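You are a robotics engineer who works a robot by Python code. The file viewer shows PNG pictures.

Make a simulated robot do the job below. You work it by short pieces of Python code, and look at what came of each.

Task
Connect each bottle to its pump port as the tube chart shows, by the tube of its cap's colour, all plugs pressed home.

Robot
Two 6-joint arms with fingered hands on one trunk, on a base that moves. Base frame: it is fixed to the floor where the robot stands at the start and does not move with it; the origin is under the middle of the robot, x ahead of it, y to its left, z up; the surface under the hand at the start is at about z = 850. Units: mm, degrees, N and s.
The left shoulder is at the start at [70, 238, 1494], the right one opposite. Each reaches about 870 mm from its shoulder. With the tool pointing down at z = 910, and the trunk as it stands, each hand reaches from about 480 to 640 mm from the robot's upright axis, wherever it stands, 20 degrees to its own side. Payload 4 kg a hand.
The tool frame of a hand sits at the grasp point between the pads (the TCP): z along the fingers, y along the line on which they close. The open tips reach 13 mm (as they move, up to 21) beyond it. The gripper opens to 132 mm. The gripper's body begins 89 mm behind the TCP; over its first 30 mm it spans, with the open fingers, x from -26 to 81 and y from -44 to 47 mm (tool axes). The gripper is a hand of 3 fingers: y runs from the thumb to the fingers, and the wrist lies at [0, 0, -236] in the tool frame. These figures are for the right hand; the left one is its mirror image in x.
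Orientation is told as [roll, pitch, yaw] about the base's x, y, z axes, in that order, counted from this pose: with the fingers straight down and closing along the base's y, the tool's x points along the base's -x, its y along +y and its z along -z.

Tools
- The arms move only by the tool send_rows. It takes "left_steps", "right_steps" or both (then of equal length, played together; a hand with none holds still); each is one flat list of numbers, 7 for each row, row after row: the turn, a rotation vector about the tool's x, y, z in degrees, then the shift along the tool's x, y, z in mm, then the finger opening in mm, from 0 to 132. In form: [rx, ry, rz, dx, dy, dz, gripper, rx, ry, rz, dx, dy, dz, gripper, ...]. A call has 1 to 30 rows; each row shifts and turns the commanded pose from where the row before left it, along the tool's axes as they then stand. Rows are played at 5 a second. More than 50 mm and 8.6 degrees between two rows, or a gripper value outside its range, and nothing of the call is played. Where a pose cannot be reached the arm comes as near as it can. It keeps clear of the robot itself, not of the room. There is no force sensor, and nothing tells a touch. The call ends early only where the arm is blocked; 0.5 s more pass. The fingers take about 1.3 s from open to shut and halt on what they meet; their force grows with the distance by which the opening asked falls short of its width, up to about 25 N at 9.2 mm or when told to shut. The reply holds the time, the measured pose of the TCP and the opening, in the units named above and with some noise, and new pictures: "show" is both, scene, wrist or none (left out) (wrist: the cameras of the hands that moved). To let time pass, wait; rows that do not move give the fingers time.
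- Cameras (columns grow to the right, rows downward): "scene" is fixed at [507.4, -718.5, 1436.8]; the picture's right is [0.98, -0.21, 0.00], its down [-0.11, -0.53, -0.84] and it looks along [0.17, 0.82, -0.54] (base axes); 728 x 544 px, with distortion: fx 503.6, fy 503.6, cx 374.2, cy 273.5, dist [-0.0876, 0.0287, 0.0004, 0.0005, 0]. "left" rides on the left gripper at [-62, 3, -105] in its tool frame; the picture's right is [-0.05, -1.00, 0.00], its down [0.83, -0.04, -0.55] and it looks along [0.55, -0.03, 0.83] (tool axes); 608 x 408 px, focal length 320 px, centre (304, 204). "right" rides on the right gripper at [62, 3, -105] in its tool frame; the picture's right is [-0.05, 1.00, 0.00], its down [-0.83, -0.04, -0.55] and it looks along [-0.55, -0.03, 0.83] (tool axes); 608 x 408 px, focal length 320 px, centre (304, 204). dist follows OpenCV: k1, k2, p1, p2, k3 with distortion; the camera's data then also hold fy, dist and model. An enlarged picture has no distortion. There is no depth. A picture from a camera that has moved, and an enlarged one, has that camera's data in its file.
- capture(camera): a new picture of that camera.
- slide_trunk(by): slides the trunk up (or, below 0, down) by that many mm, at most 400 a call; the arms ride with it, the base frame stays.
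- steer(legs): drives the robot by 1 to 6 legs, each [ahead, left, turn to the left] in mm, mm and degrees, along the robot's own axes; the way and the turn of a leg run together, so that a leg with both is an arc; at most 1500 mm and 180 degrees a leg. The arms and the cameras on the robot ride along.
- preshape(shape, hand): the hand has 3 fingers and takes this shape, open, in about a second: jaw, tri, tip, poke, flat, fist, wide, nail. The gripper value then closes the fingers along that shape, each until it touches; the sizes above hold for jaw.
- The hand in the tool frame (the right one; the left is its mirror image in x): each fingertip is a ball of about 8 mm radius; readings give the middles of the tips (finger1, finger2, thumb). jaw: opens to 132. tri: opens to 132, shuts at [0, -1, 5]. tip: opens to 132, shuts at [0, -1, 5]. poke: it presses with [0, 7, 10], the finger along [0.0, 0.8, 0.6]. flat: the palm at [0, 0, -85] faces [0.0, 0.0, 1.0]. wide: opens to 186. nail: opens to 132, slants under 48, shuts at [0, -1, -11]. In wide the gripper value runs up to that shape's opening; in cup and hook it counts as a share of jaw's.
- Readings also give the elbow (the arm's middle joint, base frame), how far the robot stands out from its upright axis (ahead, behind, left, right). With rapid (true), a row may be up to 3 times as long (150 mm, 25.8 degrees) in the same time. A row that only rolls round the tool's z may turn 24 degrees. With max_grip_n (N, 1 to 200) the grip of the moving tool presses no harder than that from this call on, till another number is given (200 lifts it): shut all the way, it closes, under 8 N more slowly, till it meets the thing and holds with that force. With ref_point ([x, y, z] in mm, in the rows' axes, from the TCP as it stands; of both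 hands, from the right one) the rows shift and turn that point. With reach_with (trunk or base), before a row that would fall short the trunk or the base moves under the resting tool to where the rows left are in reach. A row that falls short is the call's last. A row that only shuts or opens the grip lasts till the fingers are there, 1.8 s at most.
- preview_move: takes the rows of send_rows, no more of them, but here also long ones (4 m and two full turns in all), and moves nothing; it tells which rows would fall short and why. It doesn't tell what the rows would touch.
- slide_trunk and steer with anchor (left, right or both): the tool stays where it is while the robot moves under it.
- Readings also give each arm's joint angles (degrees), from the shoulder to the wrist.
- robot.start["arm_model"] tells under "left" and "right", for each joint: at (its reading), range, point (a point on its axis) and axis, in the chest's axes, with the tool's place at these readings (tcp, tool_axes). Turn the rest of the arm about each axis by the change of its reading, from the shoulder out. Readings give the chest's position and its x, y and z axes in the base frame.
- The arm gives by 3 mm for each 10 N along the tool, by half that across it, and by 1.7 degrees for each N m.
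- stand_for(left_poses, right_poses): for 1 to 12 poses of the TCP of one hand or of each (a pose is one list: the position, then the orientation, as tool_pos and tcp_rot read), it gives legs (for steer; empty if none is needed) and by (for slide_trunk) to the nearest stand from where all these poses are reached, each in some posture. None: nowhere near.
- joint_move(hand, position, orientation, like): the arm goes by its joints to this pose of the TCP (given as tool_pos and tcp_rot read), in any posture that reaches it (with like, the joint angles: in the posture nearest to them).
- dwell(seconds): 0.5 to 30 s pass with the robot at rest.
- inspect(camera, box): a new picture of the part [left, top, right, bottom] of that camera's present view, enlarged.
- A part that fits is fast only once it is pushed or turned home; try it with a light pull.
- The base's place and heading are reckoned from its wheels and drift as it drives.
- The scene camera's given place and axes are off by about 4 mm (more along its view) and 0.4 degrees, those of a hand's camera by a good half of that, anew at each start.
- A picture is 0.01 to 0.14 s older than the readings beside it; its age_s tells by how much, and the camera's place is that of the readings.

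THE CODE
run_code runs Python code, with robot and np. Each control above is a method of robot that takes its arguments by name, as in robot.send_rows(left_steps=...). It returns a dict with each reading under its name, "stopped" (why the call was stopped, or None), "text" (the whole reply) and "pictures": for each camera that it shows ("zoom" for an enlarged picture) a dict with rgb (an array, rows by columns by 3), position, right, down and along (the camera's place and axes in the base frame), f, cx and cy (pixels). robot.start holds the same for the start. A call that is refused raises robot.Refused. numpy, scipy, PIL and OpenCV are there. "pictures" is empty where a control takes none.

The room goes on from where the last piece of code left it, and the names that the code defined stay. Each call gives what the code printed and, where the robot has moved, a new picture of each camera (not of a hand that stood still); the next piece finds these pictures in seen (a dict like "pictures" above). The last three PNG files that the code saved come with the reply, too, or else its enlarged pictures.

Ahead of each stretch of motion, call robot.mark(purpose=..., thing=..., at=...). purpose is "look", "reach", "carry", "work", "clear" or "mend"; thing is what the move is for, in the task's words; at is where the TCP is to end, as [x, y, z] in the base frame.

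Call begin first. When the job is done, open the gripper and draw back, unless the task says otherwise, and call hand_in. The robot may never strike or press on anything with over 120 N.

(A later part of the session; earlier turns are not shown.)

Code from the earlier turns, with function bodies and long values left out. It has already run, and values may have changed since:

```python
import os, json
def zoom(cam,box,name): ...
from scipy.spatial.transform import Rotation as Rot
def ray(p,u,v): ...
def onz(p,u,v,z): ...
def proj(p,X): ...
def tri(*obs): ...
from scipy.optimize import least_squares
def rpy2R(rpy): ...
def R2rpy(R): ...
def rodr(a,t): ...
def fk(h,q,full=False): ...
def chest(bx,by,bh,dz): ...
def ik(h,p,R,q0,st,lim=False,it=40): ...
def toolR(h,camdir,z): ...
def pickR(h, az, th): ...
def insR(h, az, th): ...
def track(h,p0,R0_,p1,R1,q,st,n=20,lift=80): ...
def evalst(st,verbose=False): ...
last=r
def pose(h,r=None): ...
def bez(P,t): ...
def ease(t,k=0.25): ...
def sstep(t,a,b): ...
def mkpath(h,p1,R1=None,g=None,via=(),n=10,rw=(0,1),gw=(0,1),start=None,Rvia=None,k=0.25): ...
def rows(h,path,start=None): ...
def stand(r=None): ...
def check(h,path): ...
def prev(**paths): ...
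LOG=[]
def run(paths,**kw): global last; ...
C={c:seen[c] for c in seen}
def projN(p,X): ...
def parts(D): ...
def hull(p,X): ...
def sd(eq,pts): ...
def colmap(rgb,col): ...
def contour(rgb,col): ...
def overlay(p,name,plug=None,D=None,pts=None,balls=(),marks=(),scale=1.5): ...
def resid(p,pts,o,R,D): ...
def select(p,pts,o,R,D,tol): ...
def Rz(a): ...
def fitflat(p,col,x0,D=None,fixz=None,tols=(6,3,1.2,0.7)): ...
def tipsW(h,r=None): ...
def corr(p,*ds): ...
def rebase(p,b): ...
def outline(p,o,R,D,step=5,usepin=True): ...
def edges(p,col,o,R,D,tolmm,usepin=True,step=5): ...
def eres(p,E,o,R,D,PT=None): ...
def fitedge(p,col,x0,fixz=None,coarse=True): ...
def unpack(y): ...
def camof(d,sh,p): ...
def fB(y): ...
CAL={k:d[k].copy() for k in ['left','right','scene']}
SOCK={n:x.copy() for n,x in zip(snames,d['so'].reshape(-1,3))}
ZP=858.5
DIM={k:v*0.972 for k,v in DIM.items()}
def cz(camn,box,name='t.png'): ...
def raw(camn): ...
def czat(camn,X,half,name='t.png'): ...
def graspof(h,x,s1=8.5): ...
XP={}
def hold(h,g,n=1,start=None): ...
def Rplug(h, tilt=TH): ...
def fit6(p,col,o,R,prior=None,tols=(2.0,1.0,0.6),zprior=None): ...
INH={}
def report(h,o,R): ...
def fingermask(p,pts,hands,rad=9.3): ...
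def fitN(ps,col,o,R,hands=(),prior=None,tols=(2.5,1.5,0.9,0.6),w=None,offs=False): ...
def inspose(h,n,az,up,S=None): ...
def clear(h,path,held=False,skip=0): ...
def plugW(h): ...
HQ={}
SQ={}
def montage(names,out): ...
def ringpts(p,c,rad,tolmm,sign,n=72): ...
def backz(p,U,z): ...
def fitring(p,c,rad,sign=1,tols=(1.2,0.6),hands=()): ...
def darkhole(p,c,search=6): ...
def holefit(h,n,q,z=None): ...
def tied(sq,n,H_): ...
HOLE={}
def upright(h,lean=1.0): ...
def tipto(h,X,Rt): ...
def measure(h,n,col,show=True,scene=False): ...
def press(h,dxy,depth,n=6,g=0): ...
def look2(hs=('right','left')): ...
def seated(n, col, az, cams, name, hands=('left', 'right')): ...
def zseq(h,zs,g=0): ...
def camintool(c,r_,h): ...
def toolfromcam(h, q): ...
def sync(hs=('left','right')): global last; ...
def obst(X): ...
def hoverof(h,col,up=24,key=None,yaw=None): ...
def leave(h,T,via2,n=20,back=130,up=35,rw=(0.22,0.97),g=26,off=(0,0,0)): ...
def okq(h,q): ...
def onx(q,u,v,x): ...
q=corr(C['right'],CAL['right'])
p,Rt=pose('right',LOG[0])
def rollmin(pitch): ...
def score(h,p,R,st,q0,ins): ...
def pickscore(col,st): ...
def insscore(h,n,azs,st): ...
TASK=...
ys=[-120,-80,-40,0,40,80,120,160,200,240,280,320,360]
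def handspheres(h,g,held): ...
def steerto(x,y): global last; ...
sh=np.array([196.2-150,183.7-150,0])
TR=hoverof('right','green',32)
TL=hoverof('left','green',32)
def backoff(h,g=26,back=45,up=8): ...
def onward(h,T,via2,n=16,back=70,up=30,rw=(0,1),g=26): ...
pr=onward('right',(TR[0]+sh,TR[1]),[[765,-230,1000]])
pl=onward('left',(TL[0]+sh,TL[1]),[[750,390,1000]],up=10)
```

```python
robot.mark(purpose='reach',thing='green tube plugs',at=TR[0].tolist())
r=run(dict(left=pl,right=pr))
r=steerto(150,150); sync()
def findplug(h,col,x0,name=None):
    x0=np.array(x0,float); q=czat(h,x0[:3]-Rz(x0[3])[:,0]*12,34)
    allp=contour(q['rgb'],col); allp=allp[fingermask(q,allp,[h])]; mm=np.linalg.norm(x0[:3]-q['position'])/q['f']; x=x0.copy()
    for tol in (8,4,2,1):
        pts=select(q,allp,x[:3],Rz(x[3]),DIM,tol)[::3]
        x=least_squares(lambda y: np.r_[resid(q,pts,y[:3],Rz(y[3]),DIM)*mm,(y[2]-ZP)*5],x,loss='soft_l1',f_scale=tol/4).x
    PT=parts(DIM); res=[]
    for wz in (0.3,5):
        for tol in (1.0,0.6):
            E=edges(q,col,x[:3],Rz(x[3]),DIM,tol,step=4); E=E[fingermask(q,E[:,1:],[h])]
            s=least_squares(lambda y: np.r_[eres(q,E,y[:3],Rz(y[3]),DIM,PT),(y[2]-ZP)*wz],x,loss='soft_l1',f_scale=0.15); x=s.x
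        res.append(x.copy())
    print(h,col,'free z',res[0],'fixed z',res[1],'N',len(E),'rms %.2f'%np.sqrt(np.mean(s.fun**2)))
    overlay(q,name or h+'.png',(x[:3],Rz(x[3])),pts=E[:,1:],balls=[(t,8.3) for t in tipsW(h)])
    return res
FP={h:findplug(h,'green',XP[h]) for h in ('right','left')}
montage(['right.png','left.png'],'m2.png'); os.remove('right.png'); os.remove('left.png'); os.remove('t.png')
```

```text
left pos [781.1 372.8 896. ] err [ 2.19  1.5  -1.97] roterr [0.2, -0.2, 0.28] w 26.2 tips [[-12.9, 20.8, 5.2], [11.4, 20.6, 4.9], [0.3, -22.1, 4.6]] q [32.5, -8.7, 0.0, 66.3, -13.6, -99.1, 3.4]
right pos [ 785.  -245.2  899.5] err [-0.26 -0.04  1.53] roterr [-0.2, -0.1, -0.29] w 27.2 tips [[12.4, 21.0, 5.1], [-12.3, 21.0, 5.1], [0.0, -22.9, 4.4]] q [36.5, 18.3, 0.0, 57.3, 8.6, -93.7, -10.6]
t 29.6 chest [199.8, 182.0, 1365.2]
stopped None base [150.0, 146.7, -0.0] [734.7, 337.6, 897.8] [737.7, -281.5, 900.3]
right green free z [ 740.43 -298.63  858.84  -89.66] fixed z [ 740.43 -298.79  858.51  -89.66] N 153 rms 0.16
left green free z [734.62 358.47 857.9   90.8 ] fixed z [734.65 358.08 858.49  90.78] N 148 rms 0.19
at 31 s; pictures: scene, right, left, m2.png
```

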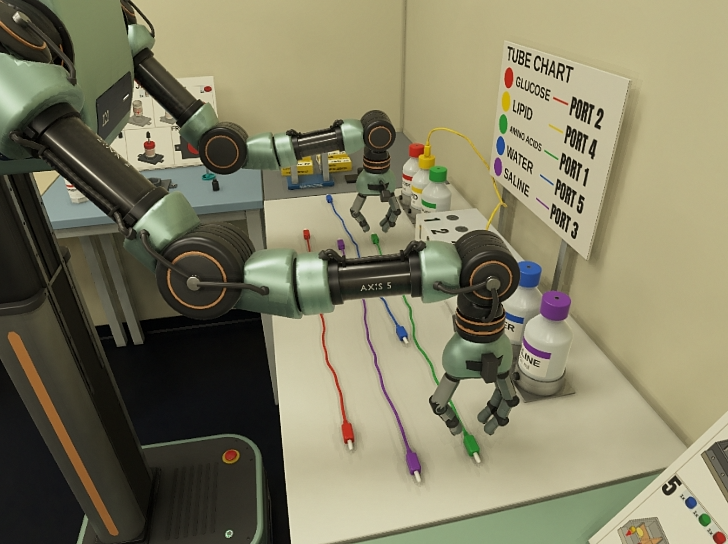

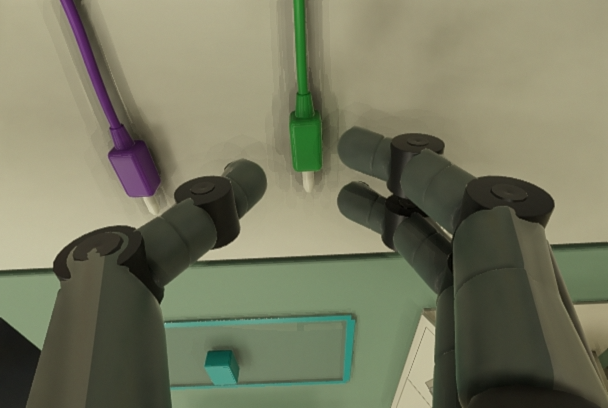

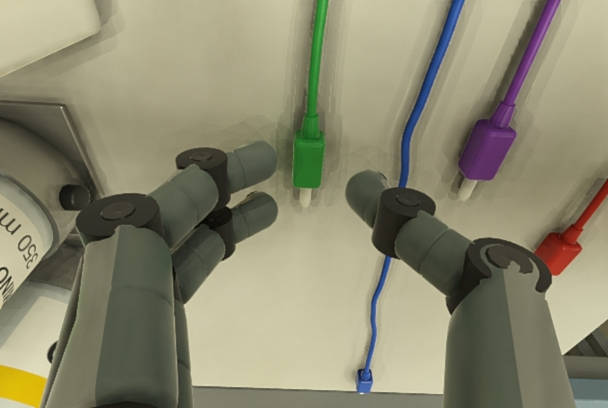

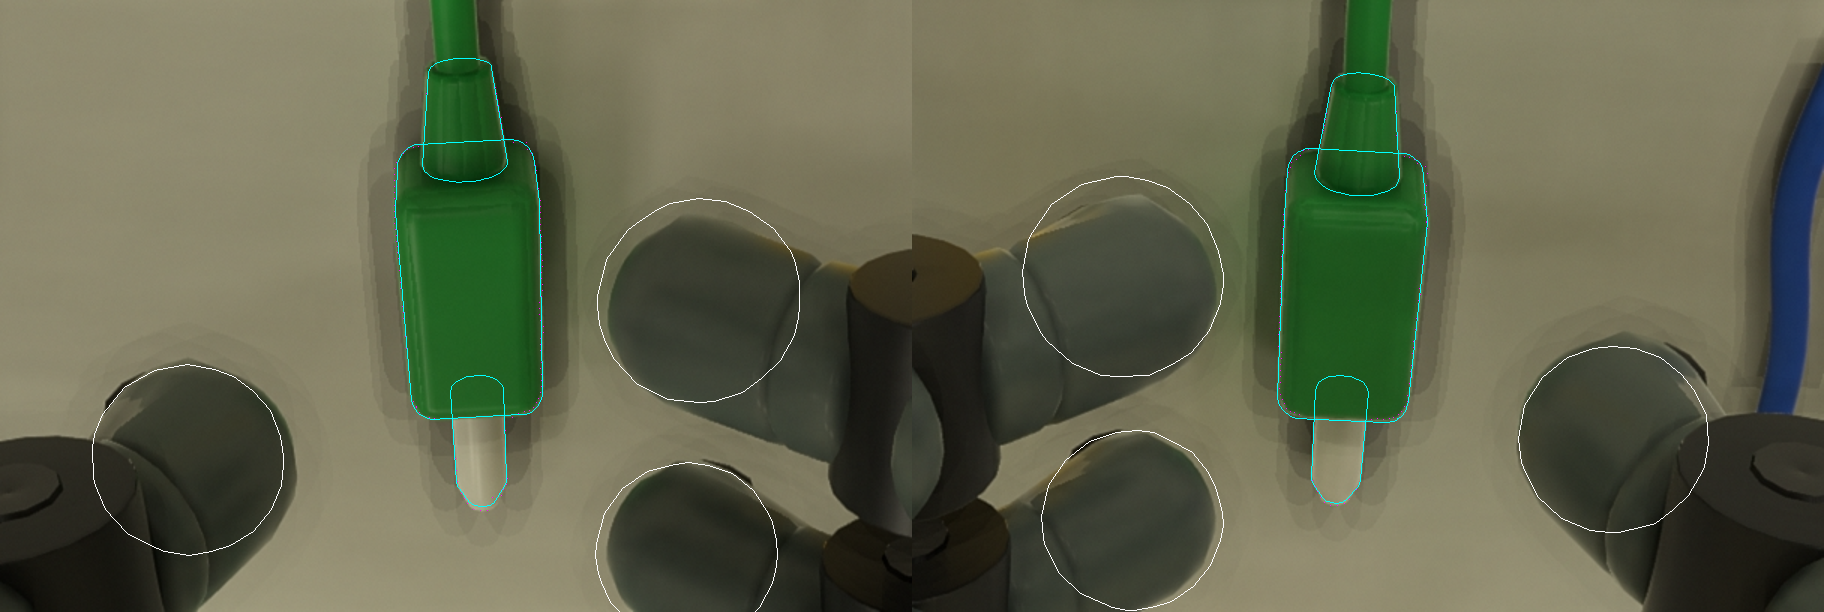

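```python
def grasp(col,s1=9.0):
    G={h:graspof(h,FP[h][1],s1) for h in FP}
    robot.mark(purpose='reach',thing=col+' tube plugs',at=G['right'][0].tolist())
    paths={}
    for h in G:
        p=mkpath(h,*G[h],26,via=[G[h][0]+[0,0,20]],n=5); paths[h]=p+hold(h,26,1,p[-1])+hold(h,0,1,p[-1])
    t=robot.preview_move(**{h+'_steps':rows(h,p) for h,p in paths.items()})['text']
    if not t.startswith('every row'): print(t); return
    run(paths); sync()
    for h in G:
        x=FP[h][1]; q=czat(h,x[:3]-Rz(x[3])[:,0]*12,30)
        o,R,E,rms=fitN([q],col,x[:3]+Rz(x[3])[:,0]*0.5,Rz(x[3]+(-3 if h=='right' else 3)),[h],prior=[3,3,0.4,5,1.5,6]); report(h,o,R); print(' rms %.2f'%rms,len(E[0]))
        overlay(q,h+'.png',(o,R),pts=E[0][:,1:])
    montage(['right.png','left.png'],'m2.png'); os.remove('right.png'); os.remove('left.png'); os.remove('t.png')
grasp('green')
```

```text
right pos [ 739.5 -276.1  867.1] err [-1.15  1.49  1.13] roterr [-0.2, -0.1, -0.13] w 9.3 tips [[11.6, 9.9, 5.5], [-12.3, 12.5, 4.6], [0.9, -12.2, 2.8]] q [37.4, 17.1, 0.0, 50.0, 7.4, -87.2, -11.0]
left pos [735.  338.2 866.3] err [-0.29  1.31  0.33] roterr [-0.3, -0.0, -0.08] w 10.0 tips [[-12.1, 11.2, 5.3], [11.7, 13.1, 5.2], [-0.5, -13.5, 4.4]] q [32.7, -8.0, 0.0, 60.5, -12.4, -93.7, 4.5]
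t 33.9 chest [153.5, 148.0, 1364.2]
right front [ 741.81 -301.49  858.42] in tool [-23.14  -0.24   9.82] rot vs nominal(plug axes) [-4.73 -3.23 -3.03] tips in plug frame [[-35.4, 8.1, 3.4], [-11.7, 11.7, 5.7], [-23.7, -13.6, 4.8]]
 rms 0.17 106
left front [732.51 360.85 858.42] in tool [21.45 -1.49  9.9 ] rot vs nominal(plug axes) [ 5.09 -2.5   6.66] tips in plug frame [[-35.0, -8.5, 3.5], [-11.6, -12.9, 5.4], [-20.7, 14.8, 2.9]]
 rms 0.18 114
at 34 s; pictures: scene, right, left, m2.png
```

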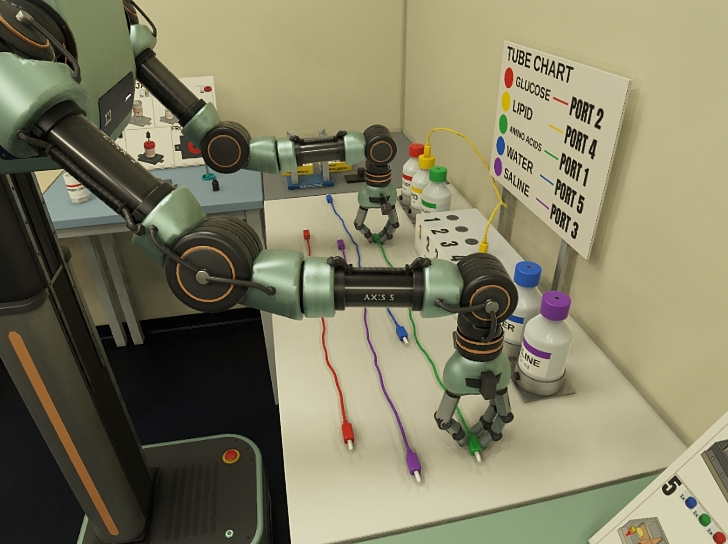

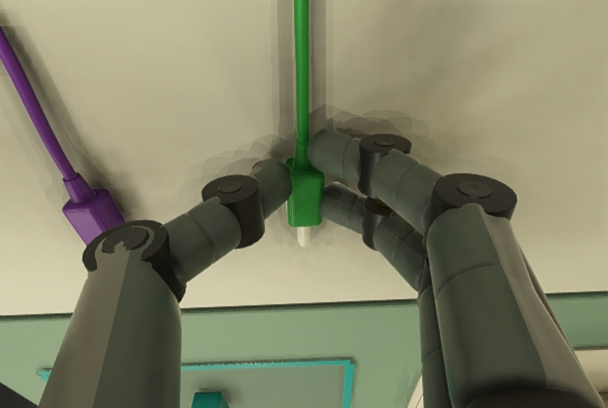

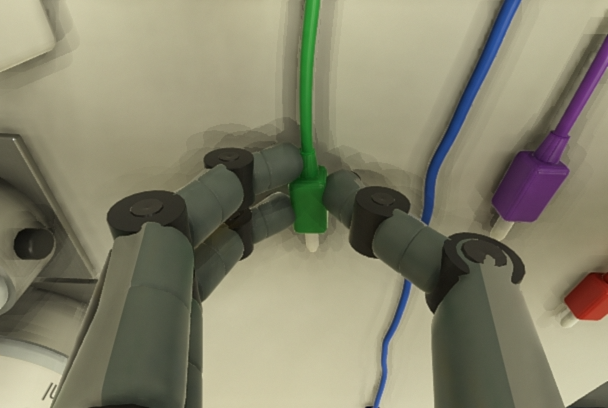

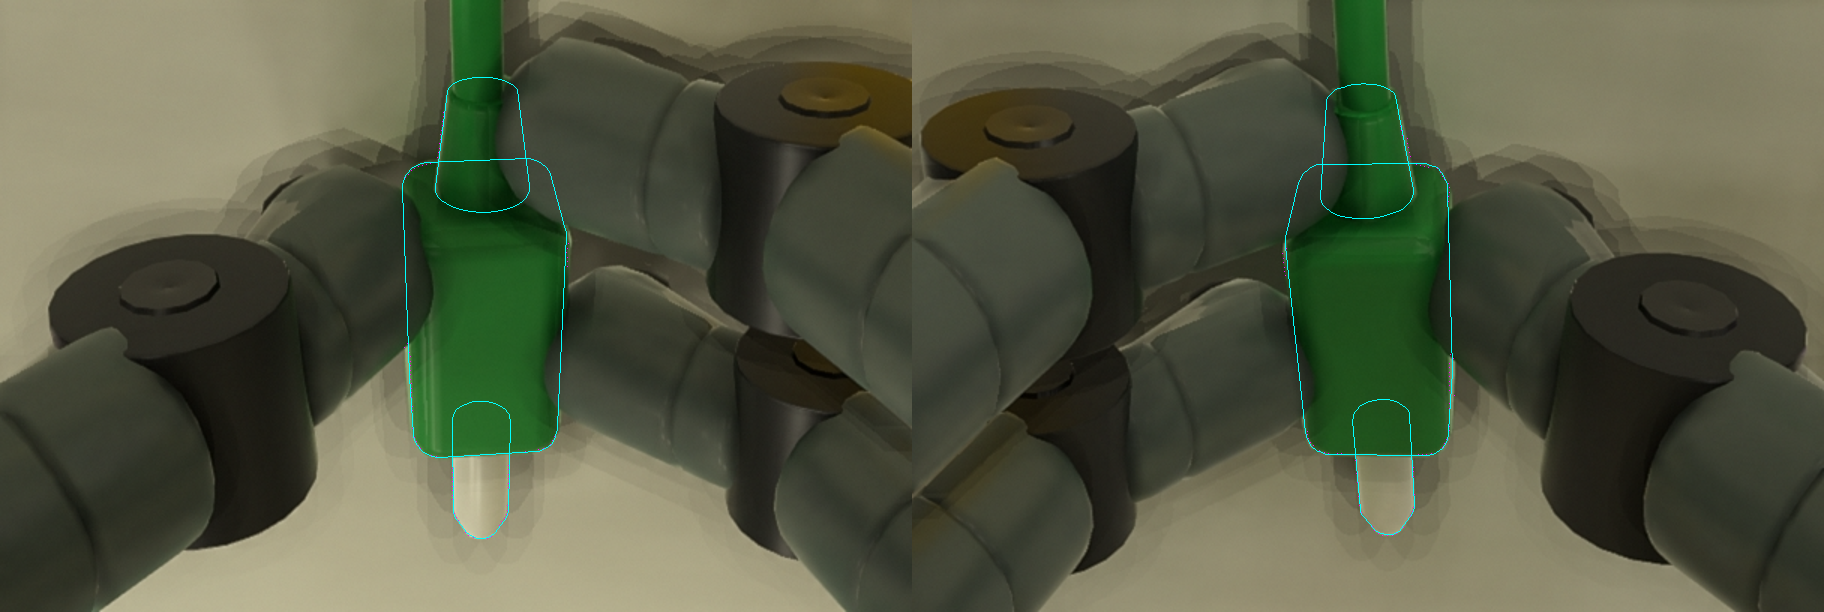

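```python
def inspose(h,n,az,up,lean=1.0):
    hd=np.array([np.cos(np.radians(az)),np.sin(np.radians(az)),0]); Rp=np.c_[[0,0,-1.],np.cross(hd,[0,0,1.]),-hd]
    o,R=INH[h]; rv=Rot.from_matrix(Rplug(h).T@R).as_rotvec(); R=Rplug(h)@Rot.from_rotvec([0,rv[1],rv[2]]).as_matrix()
    Rt=Rot.from_rotvec(-Rp[:,1]*np.radians(lean)).as_matrix()@Rp@R.T
    return SOCK[n]+[0,0,up]-Rt@o,Rt
def atstand(h,T,st,q0=(20,0,65,60,-30,20)):
    out=[]
    for dz in (0,-35,-45):
        s,q=score(h,T[0]+[0,0,dz],T[1],st,q0,True); out.append(round(float(s),1))
    print(h,'at',st,'scores',out,q,'tilt',round(np.degrees(np.arcsin(-T[1][2,2])),1))
TR=inspose('right',1,42,36); TL=inspose('left','green',-28,36)
ST=(185,268,0,-130); b=last['robot x, y, heading']; sh=np.array([ST[0]-b[0],ST[1]-b[1],0])
atstand('right',TR,ST); atstand('left',TL,ST)
pr=mkpath('right',TR[0]-sh,TR[1],0,via=[[730,-265,1000],[760,60,1030]],n=20,rw=(0.12,0.97))
pl=mkpath('left',TL[0]-sh,TL[1],0,via=[[735,340,1000],[790,280,1090]],n=20,rw=(0.17,1))
clear('right',pr,True,2); clear('left',pl,True,2); prev(left=pl,right=pr)
for h,T in (('right',TR),('left',TL)):
    clear(h,[(T[0]-sh*(1-u),T[1],0) for u in np.linspace(0,1,10)],True); clear(h,[(T[0]-[0,0,36],T[1],26)])
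def handgap(pl,pr):
    m=1e9
    for a,b in zip(pl,pr):
        X,r1=handspheres('left',a[2],True); Y,r2=handspheres('right',b[2],True); X=a[0]+X@a[1].T; Y=b[0]+Y@b[1].T
        m=min(m,(np.linalg.norm(X[:,None]-Y[None],axis=2)-r1[:,None]-r2[None]).min())
    print('hands gap %.0f'%m,'span',[round(np.linalg.norm(a[0]-b[0])) for a,b in zip(pl,pr)][:8])
handgap(pl,pr)
```

```text
right at (185, 268, 0, -130) scores [2.4, 3.8, 4.3] [ 24.51  -6.89  48.88  98.25 -38.44 -24.52] tilt 3.8
left at (185, 268, 0, -130) scores [5.2, 5.5, 5.6] [ 12.85  -3.31  80.32  70.75 -27.99   9.12] tilt 4.5
right clear {'table': (27.0, 2), 'pump': (20.0, 19), 'plug4': (23.0, 19), 'tube4': (28.5, 19)}
left clear {'table': (16.1, 2)}
left q [ 13.13  -3.69  88.04  57.65 -31.44  23.74] margin 13.1 err 0.000 dq 9 minpitch 31 maxrot 7.3 maxstep 19.0
right q [ 21.26  -7.68  62.14  84.57 -38.08  -8.28] margin 14.7 err 0.000 dq 10 minpitch 38 maxrot 6.9 maxstep 32.6
every row is in reach
left fingertips at the last pose, as now bent (base frame): [[859.0, 256.0, 1087.0], [860.0, 261.0, 1064.0], [846.0, 239.0, 1073.0]]
right fingertips at the last pose, as now bent (base frame): [[858.0, 130.0, 1013.0], [860.0, 126.0, 989.0], [842.0, 144.0, 1000.0]]
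right clear {'pump': (20.0, 0), 'plug4': (22.8, 2), 'tube4': (27.9, 2)}
right clear {'pump': (4.1, 0)}
left clear {'green': (20.0, 8), 'plugyellow': (19.7, 9), 'tubeyellow': (24.1, 9)}
left clear {'green': (4.1, 0), 'yellow': (12.2, 0), 'plugyellow': (12.4, 0), 'tubeyellow': (20.5, 0)}
hands gap 101 span [616, 614, 608, 596, 574, 545, 513, 478]
at 34 s; pictures: scene
```

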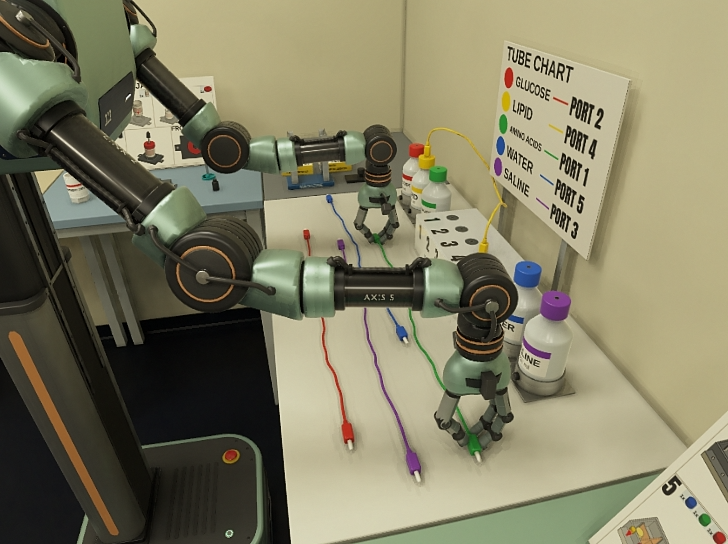

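```python
robot.mark(purpose='carry',thing='green tube to port 1 and the amino acids bottle',at=TR[0].tolist())
r=run(dict(left=pl,right=pr))
```

```text
left pos [ 849.4  250.2 1074.6] err [ 0.08 -1.72 -0.43] roterr [0.18, -0.06, 0.0] w 9.0 tips [[-11.9, 11.5, 5.0], [11.7, 13.1, 5.2], [-0.1, -11.7, 2.9]] q [13.3, -4.1, 0.0, 88.2, 57.0, -31.4, 23.6]
right pos [848.4 132.8 998.4] err [-3.38  1.16 -2.58] roterr [-0.03, 0.23, 0.42] w 9.9 tips [[11.6, 9.9, 5.5], [-12.3, 12.5, 4.6], [0.9, -12.2, 2.8]] q [21.2, -7.6, 0.0, 62.6, 84.2, -38.8, -7.8]
t 39.5 chest [152.7, 148.2, 1363.2]
at 39 s; pictures: scene, right, left
```

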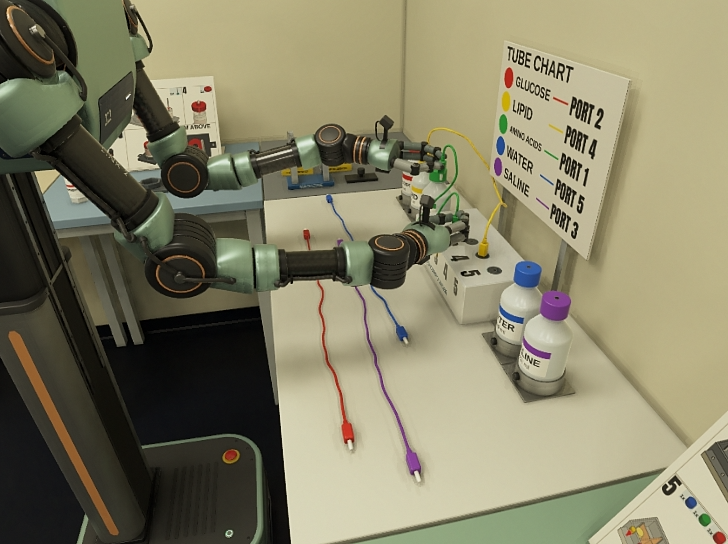

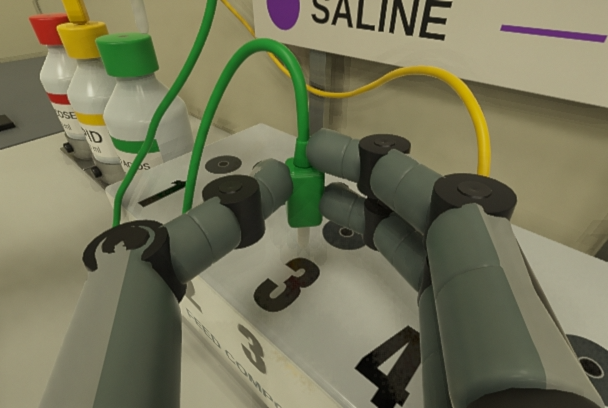

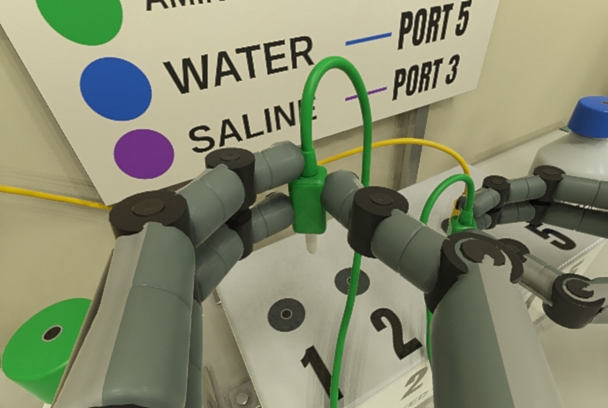

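```python
r=steerto(188,269); sync()
def hovermeasure(jobs_,col):
    for h,n in jobs_:
        o,R=plugW(h); q=HQ[h]=czat(h,o+R[:,0]*8,42)
        HOLE[h]=holefit(h,n,q)
        o1,R1,E,rms=fitN([q],col,o,R,[h],tols=(1.5,.9,.6),prior=[2,2,0.15,4,0.5,4])
        print(h,'one view: moved',R.T@(o1-o),np.degrees(Rot.from_matrix(R.T@R1).as_rotvec()),'tip-hole',o1+R1[:,0]*DIM['P']-HOLE[h],'hole',HOLE[h])
        report(h,o1,R1)
        sq=SQ[h]=czat('scene',o+R[:,0]*6,50)
        overlay(q,h+'.png',(o1,R1),marks=[HOLE[h]])
        sq=dict(sq); sq['position']=sq['position']+HOLE[h]-SOCK[n]; SQ[h]=sq
        overlay(sq,h+'s.png',(o1,R1),marks=[HOLE[h]],scale=1.25)
    hs=[h for h,n in jobs_]
    montage([h+'.png' for h in hs],'m2.png'); montage([h+'s.png' for h in hs],'m.png')
    for f in [h+'.png' for h in hs]+[h+'s.png' for h in hs]+['t.png']: os.remove(f)
hovermeasure([('right',1),('left','green')],'green')
```

```text
stopped None base [185.7, 269.2, 0.2] [887.6, 373.9, 1074.2] [887.1, 256.7, 999.2]
 hole 1 [891.9  255.82 941.27] rad 13.74 N 72
right one view: moved [ 0.52 -0.06  0.02] [-0.31 -2.6  -0.51] tip-hole [-0.41  3.21 19.18] hole [893.24 256.97 939.14]
right front [893.68 260.81 973.84] in tool [-23.65  -0.32   9.82] rot vs nominal(plug axes) [-5.09 -5.84 -3.44] tips in plug frame [[-35.8, 7.8, 5.1], [-12.0, 11.6, 6.3], [-23.9, -13.8, 5.8]]
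 hole green [ 890.39  373.18 1016.85] rad 3.46 N 72
left one view: moved [ 0.02 -0.2   0.04] [ 2.68 -0.1  -0.36] tip-hole [ 3.48 -1.55 19.52] hole [ 890.44  373.15 1016.77]
left front [ 894.18  371.24 1051.84] in tool [21.49 -1.3   9.88] rot vs nominal(plug axes) [ 7.78 -2.43  6.35] tips in plug frame [[-34.8, -8.6, 4.3], [-11.5, -12.5, 5.9], [-20.7, 13.4, 4.0]]
at 41 s; pictures: scene, right, left, m2.png, m.png
```

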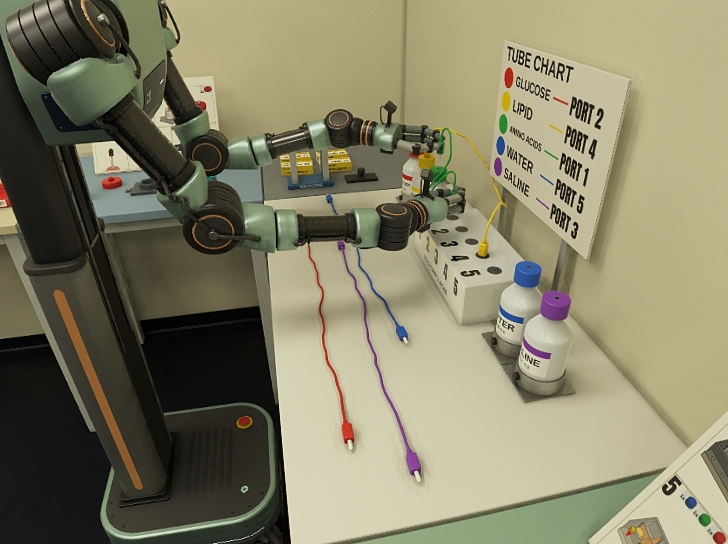

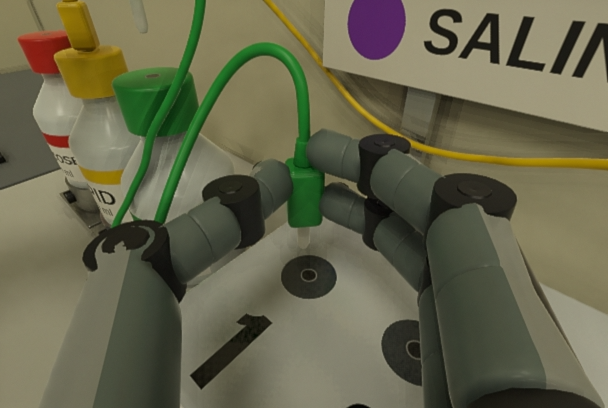

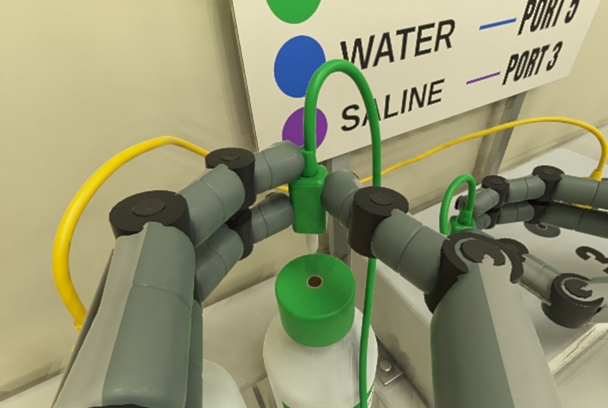

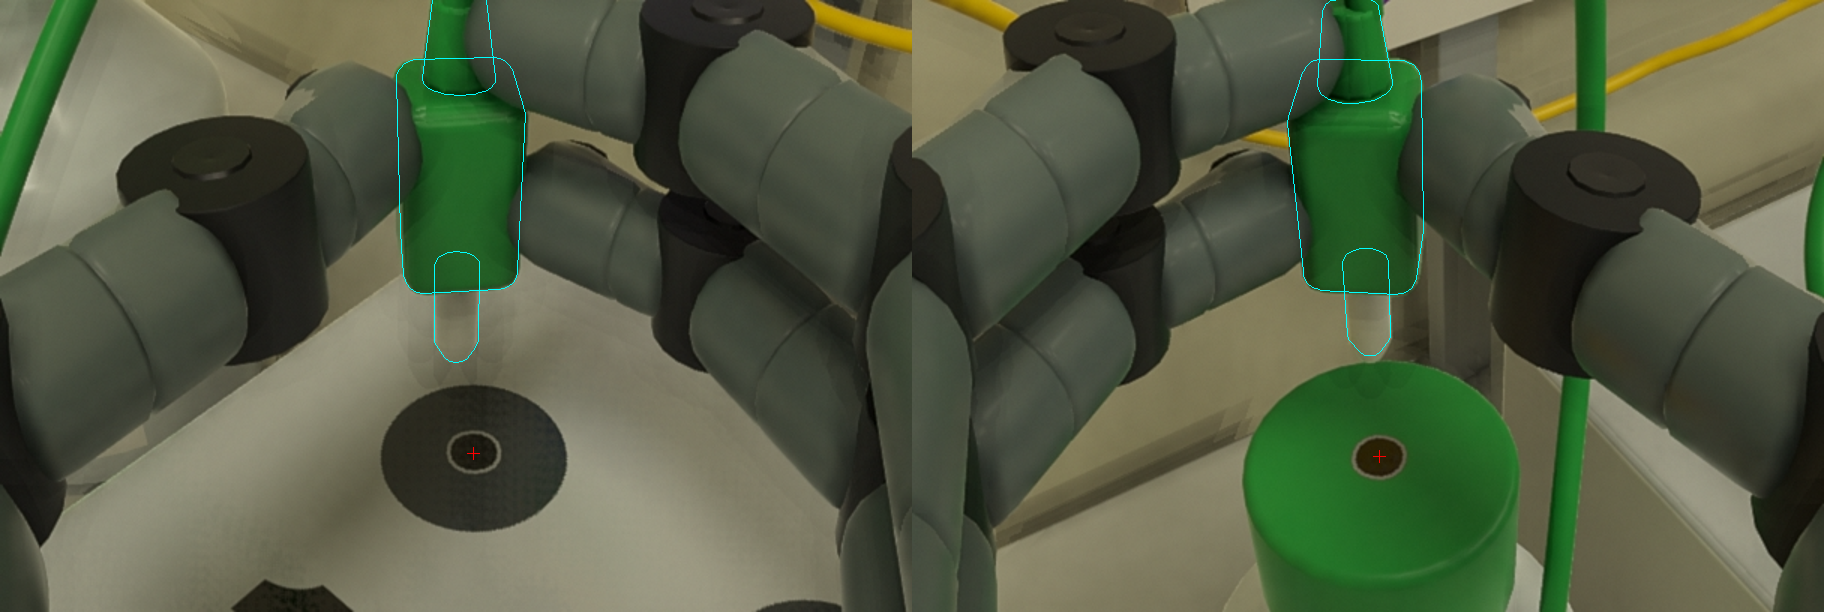

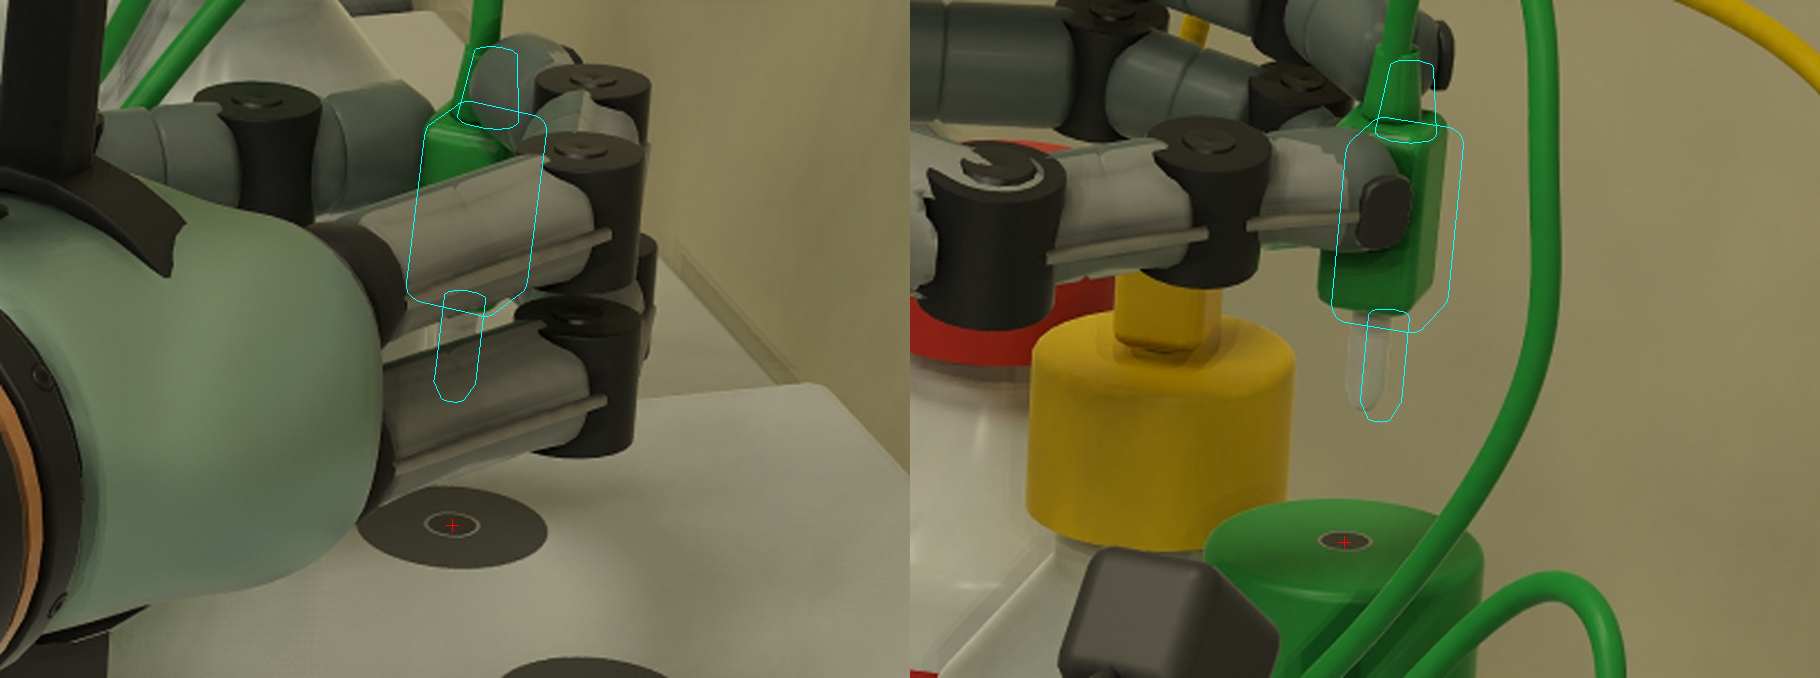

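```python
def twoview(h,col,dray=0,prior=(3,3,3,4,2,4),tols=(1.5,1.0,.7)):
    o,R=plugW(h); q=HQ[h]; v=o-q['position']; v/=np.linalg.norm(v)
    o,R,E,rms=fitN([q,SQ[h]],col,o+v*dray,R,[h],tols=tols,prior=list(prior),w=[0.7,1]); report(h,o,R)
    print(' rms %.2f'%rms,len(E[0]),len(E[1]),'tip-hole',o+R[:,0]*DIM['P']-HOLE[h],'axis',R[:,0]*57.3)
    overlay(q,h+'.png',(o,R),pts=E[0][:,1:],marks=[HOLE[h]]); overlay(SQ[h],h+'s.png',(o,R),pts=E[1][:,1:],marks=[HOLE[h]],scale=1.25)
def show2(hs=('right','left')):
    montage([h+'.png' for h in hs],'m2.png'); montage([h+'s.png' for h in hs],'m.png')
    for f in [h+'.png' for h in hs]+[h+'s.png' for h in hs]: os.remove(f)
twoview('left','green',-3.3)
INH['right']=(np.array([-23.2,-0.3,9.6]),Rplug('right')@Rot.from_rotvec(np.radians([-5,-3.3,-3.3])).as_matrix())
twoview('right','green',0,prior=(2,2,.5,4,.5,4))
show2()
```

```text
left front [ 892.04  372.34 1053.91] in tool [19.64 -1.08  7.32] rot vs nominal(plug axes) [ 7.47 -2.64  6.57] tips in plug frame [[-32.8, -8.8, 1.9], [-9.6, -12.9, 3.5], [-18.6, 13.1, 1.7]]
 rms 0.14 69 87 tip-hole [ 1.27 -0.48 21.59] axis [ -1.22   1.25 -57.27]
right front [892.58 259.78 975.21] in tool [-22.39  -0.25   8.22] rot vs nominal(plug axes) [-5.32 -3.45 -3.38] tips in plug frame [[-34.6, 8.1, 2.1], [-10.9, 11.8, 4.3], [-22.8, -13.6, 3.2]]
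 rms 0.22 80 21 tip-hole [-1.05  2.63 20.52] axis [ -1.41  -0.71 -57.28]
at 41 s; pictures: m2.png, m.png
```

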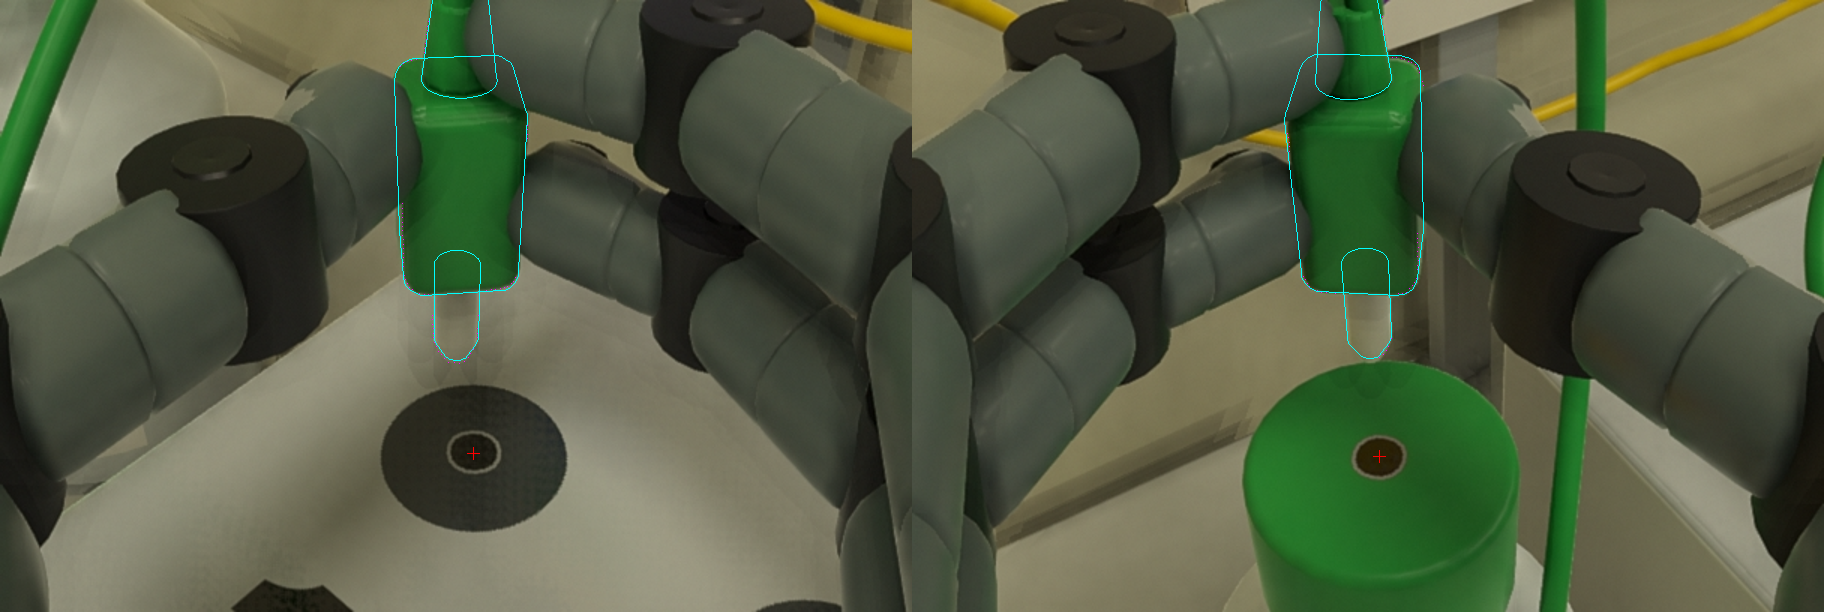

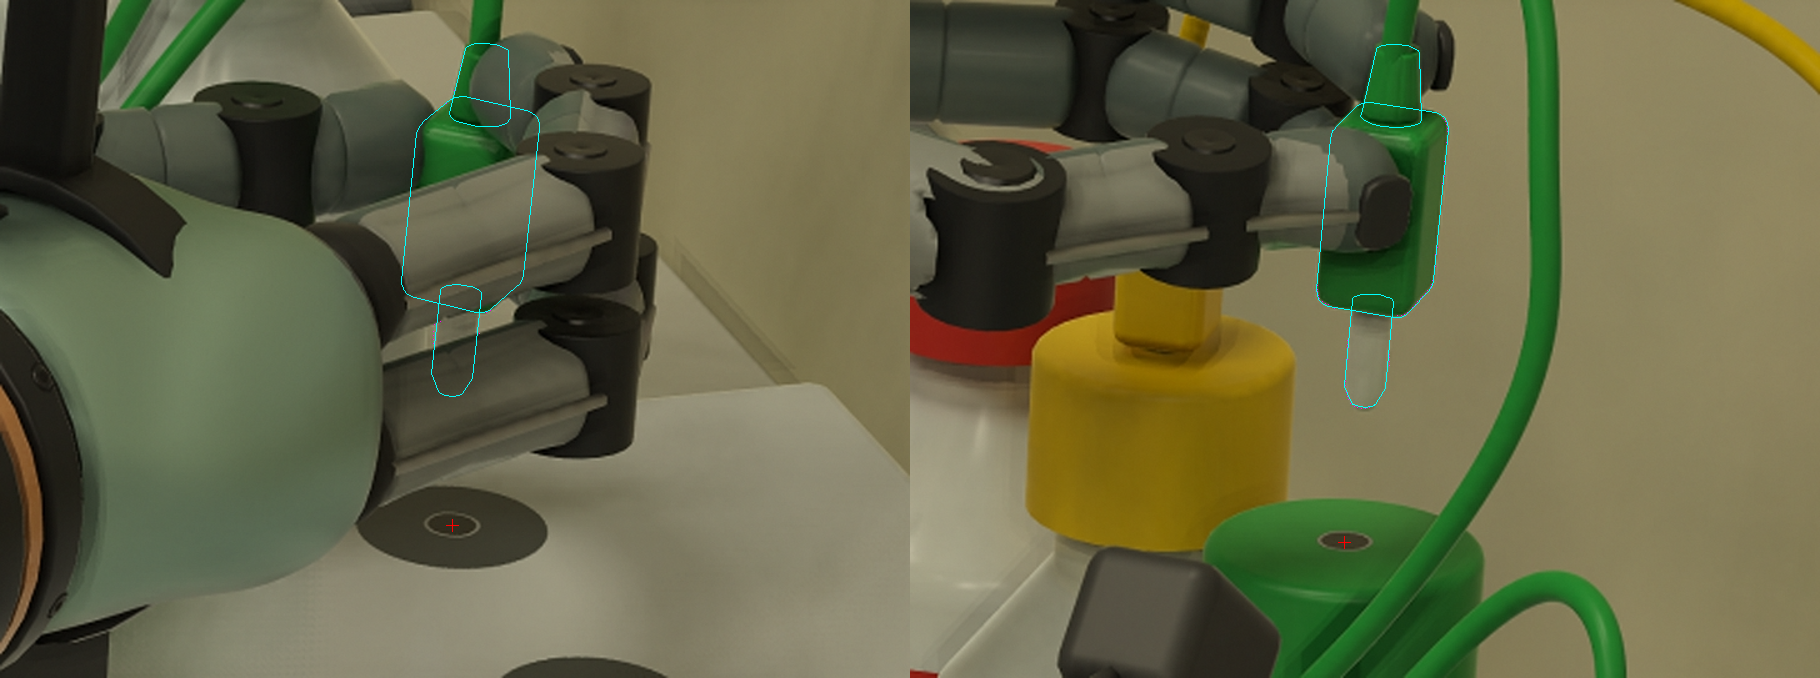

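```python
INH['right']=(np.array([-23.1,-0.3,9.3]),INH['right'][1])
def preinsert(jobs_,col):
    paths={}
    for h,n in jobs_:
        Rt=upright(h,1.2); T=tipto(h,HOLE[h]+[0,0,3.0],Rt); paths[h]=mkpath(h,*T,0,via=[T[0]+[0,0,8]],n=4)
        clear(h,[(T[0]-[0,0,18.6],Rt,10)])
        print(h,'tilt %.1f roll %.1f'%(np.degrees(np.arcsin(-Rt[2,2])),np.degrees(np.arcsin(Rt[2,1]))))
    robot.mark(purpose='carry',thing=col+' plugs to their sockets',at=paths[jobs_[0][0]][-1][0].tolist())
    run(paths); sync(); checkpre(jobs_,col)
REL={}
def checkpre(jobs_,col):
    for h,n in jobs_:
        o,R=plugW(h); q=HQ[h]=czat(h,o+R[:,0]*8,26)
        H0=HOLE[h].copy(); c=darkhole(q,H0,3); c2,rad,N,_=fitring(q,c,3.5,1,(.6,.4)); 
        tip=o+R[:,0]*DIM['P']; REL[h]=tip-c2; HOLE[h]=c2
        print(h,'hole',c2,'shift',c2-H0,'rad %.2f'%rad,N,'tip-hole',REL[h])
        sq=czat('scene',o+R[:,0]*6,40); sq=dict(sq); sq['position']=sq['position']+c2-SOCK[n]; SQ[h]=sq
        overlay(q,h+'.png',(o,R),marks=[c2]); overlay(sq,h+'s.png',(o,R),marks=[c2],scale=1.25)
    os.remove('t.png'); show2([h for h,n in jobs_])
JG=[('right',1),('left','green')]
preinsert(JG,'green')
```

```text
right clear {'pump': (1.4, 0)}
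right tilt 3.6 roll 3.2
left clear {'green': (0.7, 0), 'yellow': (11.9, 0), 'plugyellow': (16.3, 0), 'tubeyellow': (24.4, 0)}
left tilt 4.1 roll 6.4
right pos [886.5 253.5 982.2] err [-0.51  0.85  0.89] roterr [-0.08, 0.07, 0.1] w 9.9 tips [[11.6, 9.9, 5.5], [-12.3, 12.5, 4.6], [0.9, -12.2, 2.8]] q [22.0, -7.0, 0.0, 58.2, 89.6, -38.8, -14.2]
left pos [ 886.6  376.8 1054.9] err [ 1.61  2.06 -0.53] roterr [0.13, -0.14, 0.05] w 9.0 tips [[-11.9, 11.5, 5.0], [11.7, 13.1, 5.2], [-0.1, -11.7, 2.9]] q [12.9, -3.6, 0.0, 85.1, 63.6, -29.6, 17.2]
t 43.2 chest [190.4, 270.4, 1364.1]
right hole [894.63 258.38 939.14] shift [1.39 1.41 0.  ] rad 3.60 54 tip-hole [-1.34 -0.4   3.8 ]
left hole [ 890.8   374.49 1016.77] shift [0.36 1.34 0.  ] rad 3.49 61 tip-hole [1.75 0.41 2.85]
at 43 s; pictures: scene, right, left, m2.png, m.png
```

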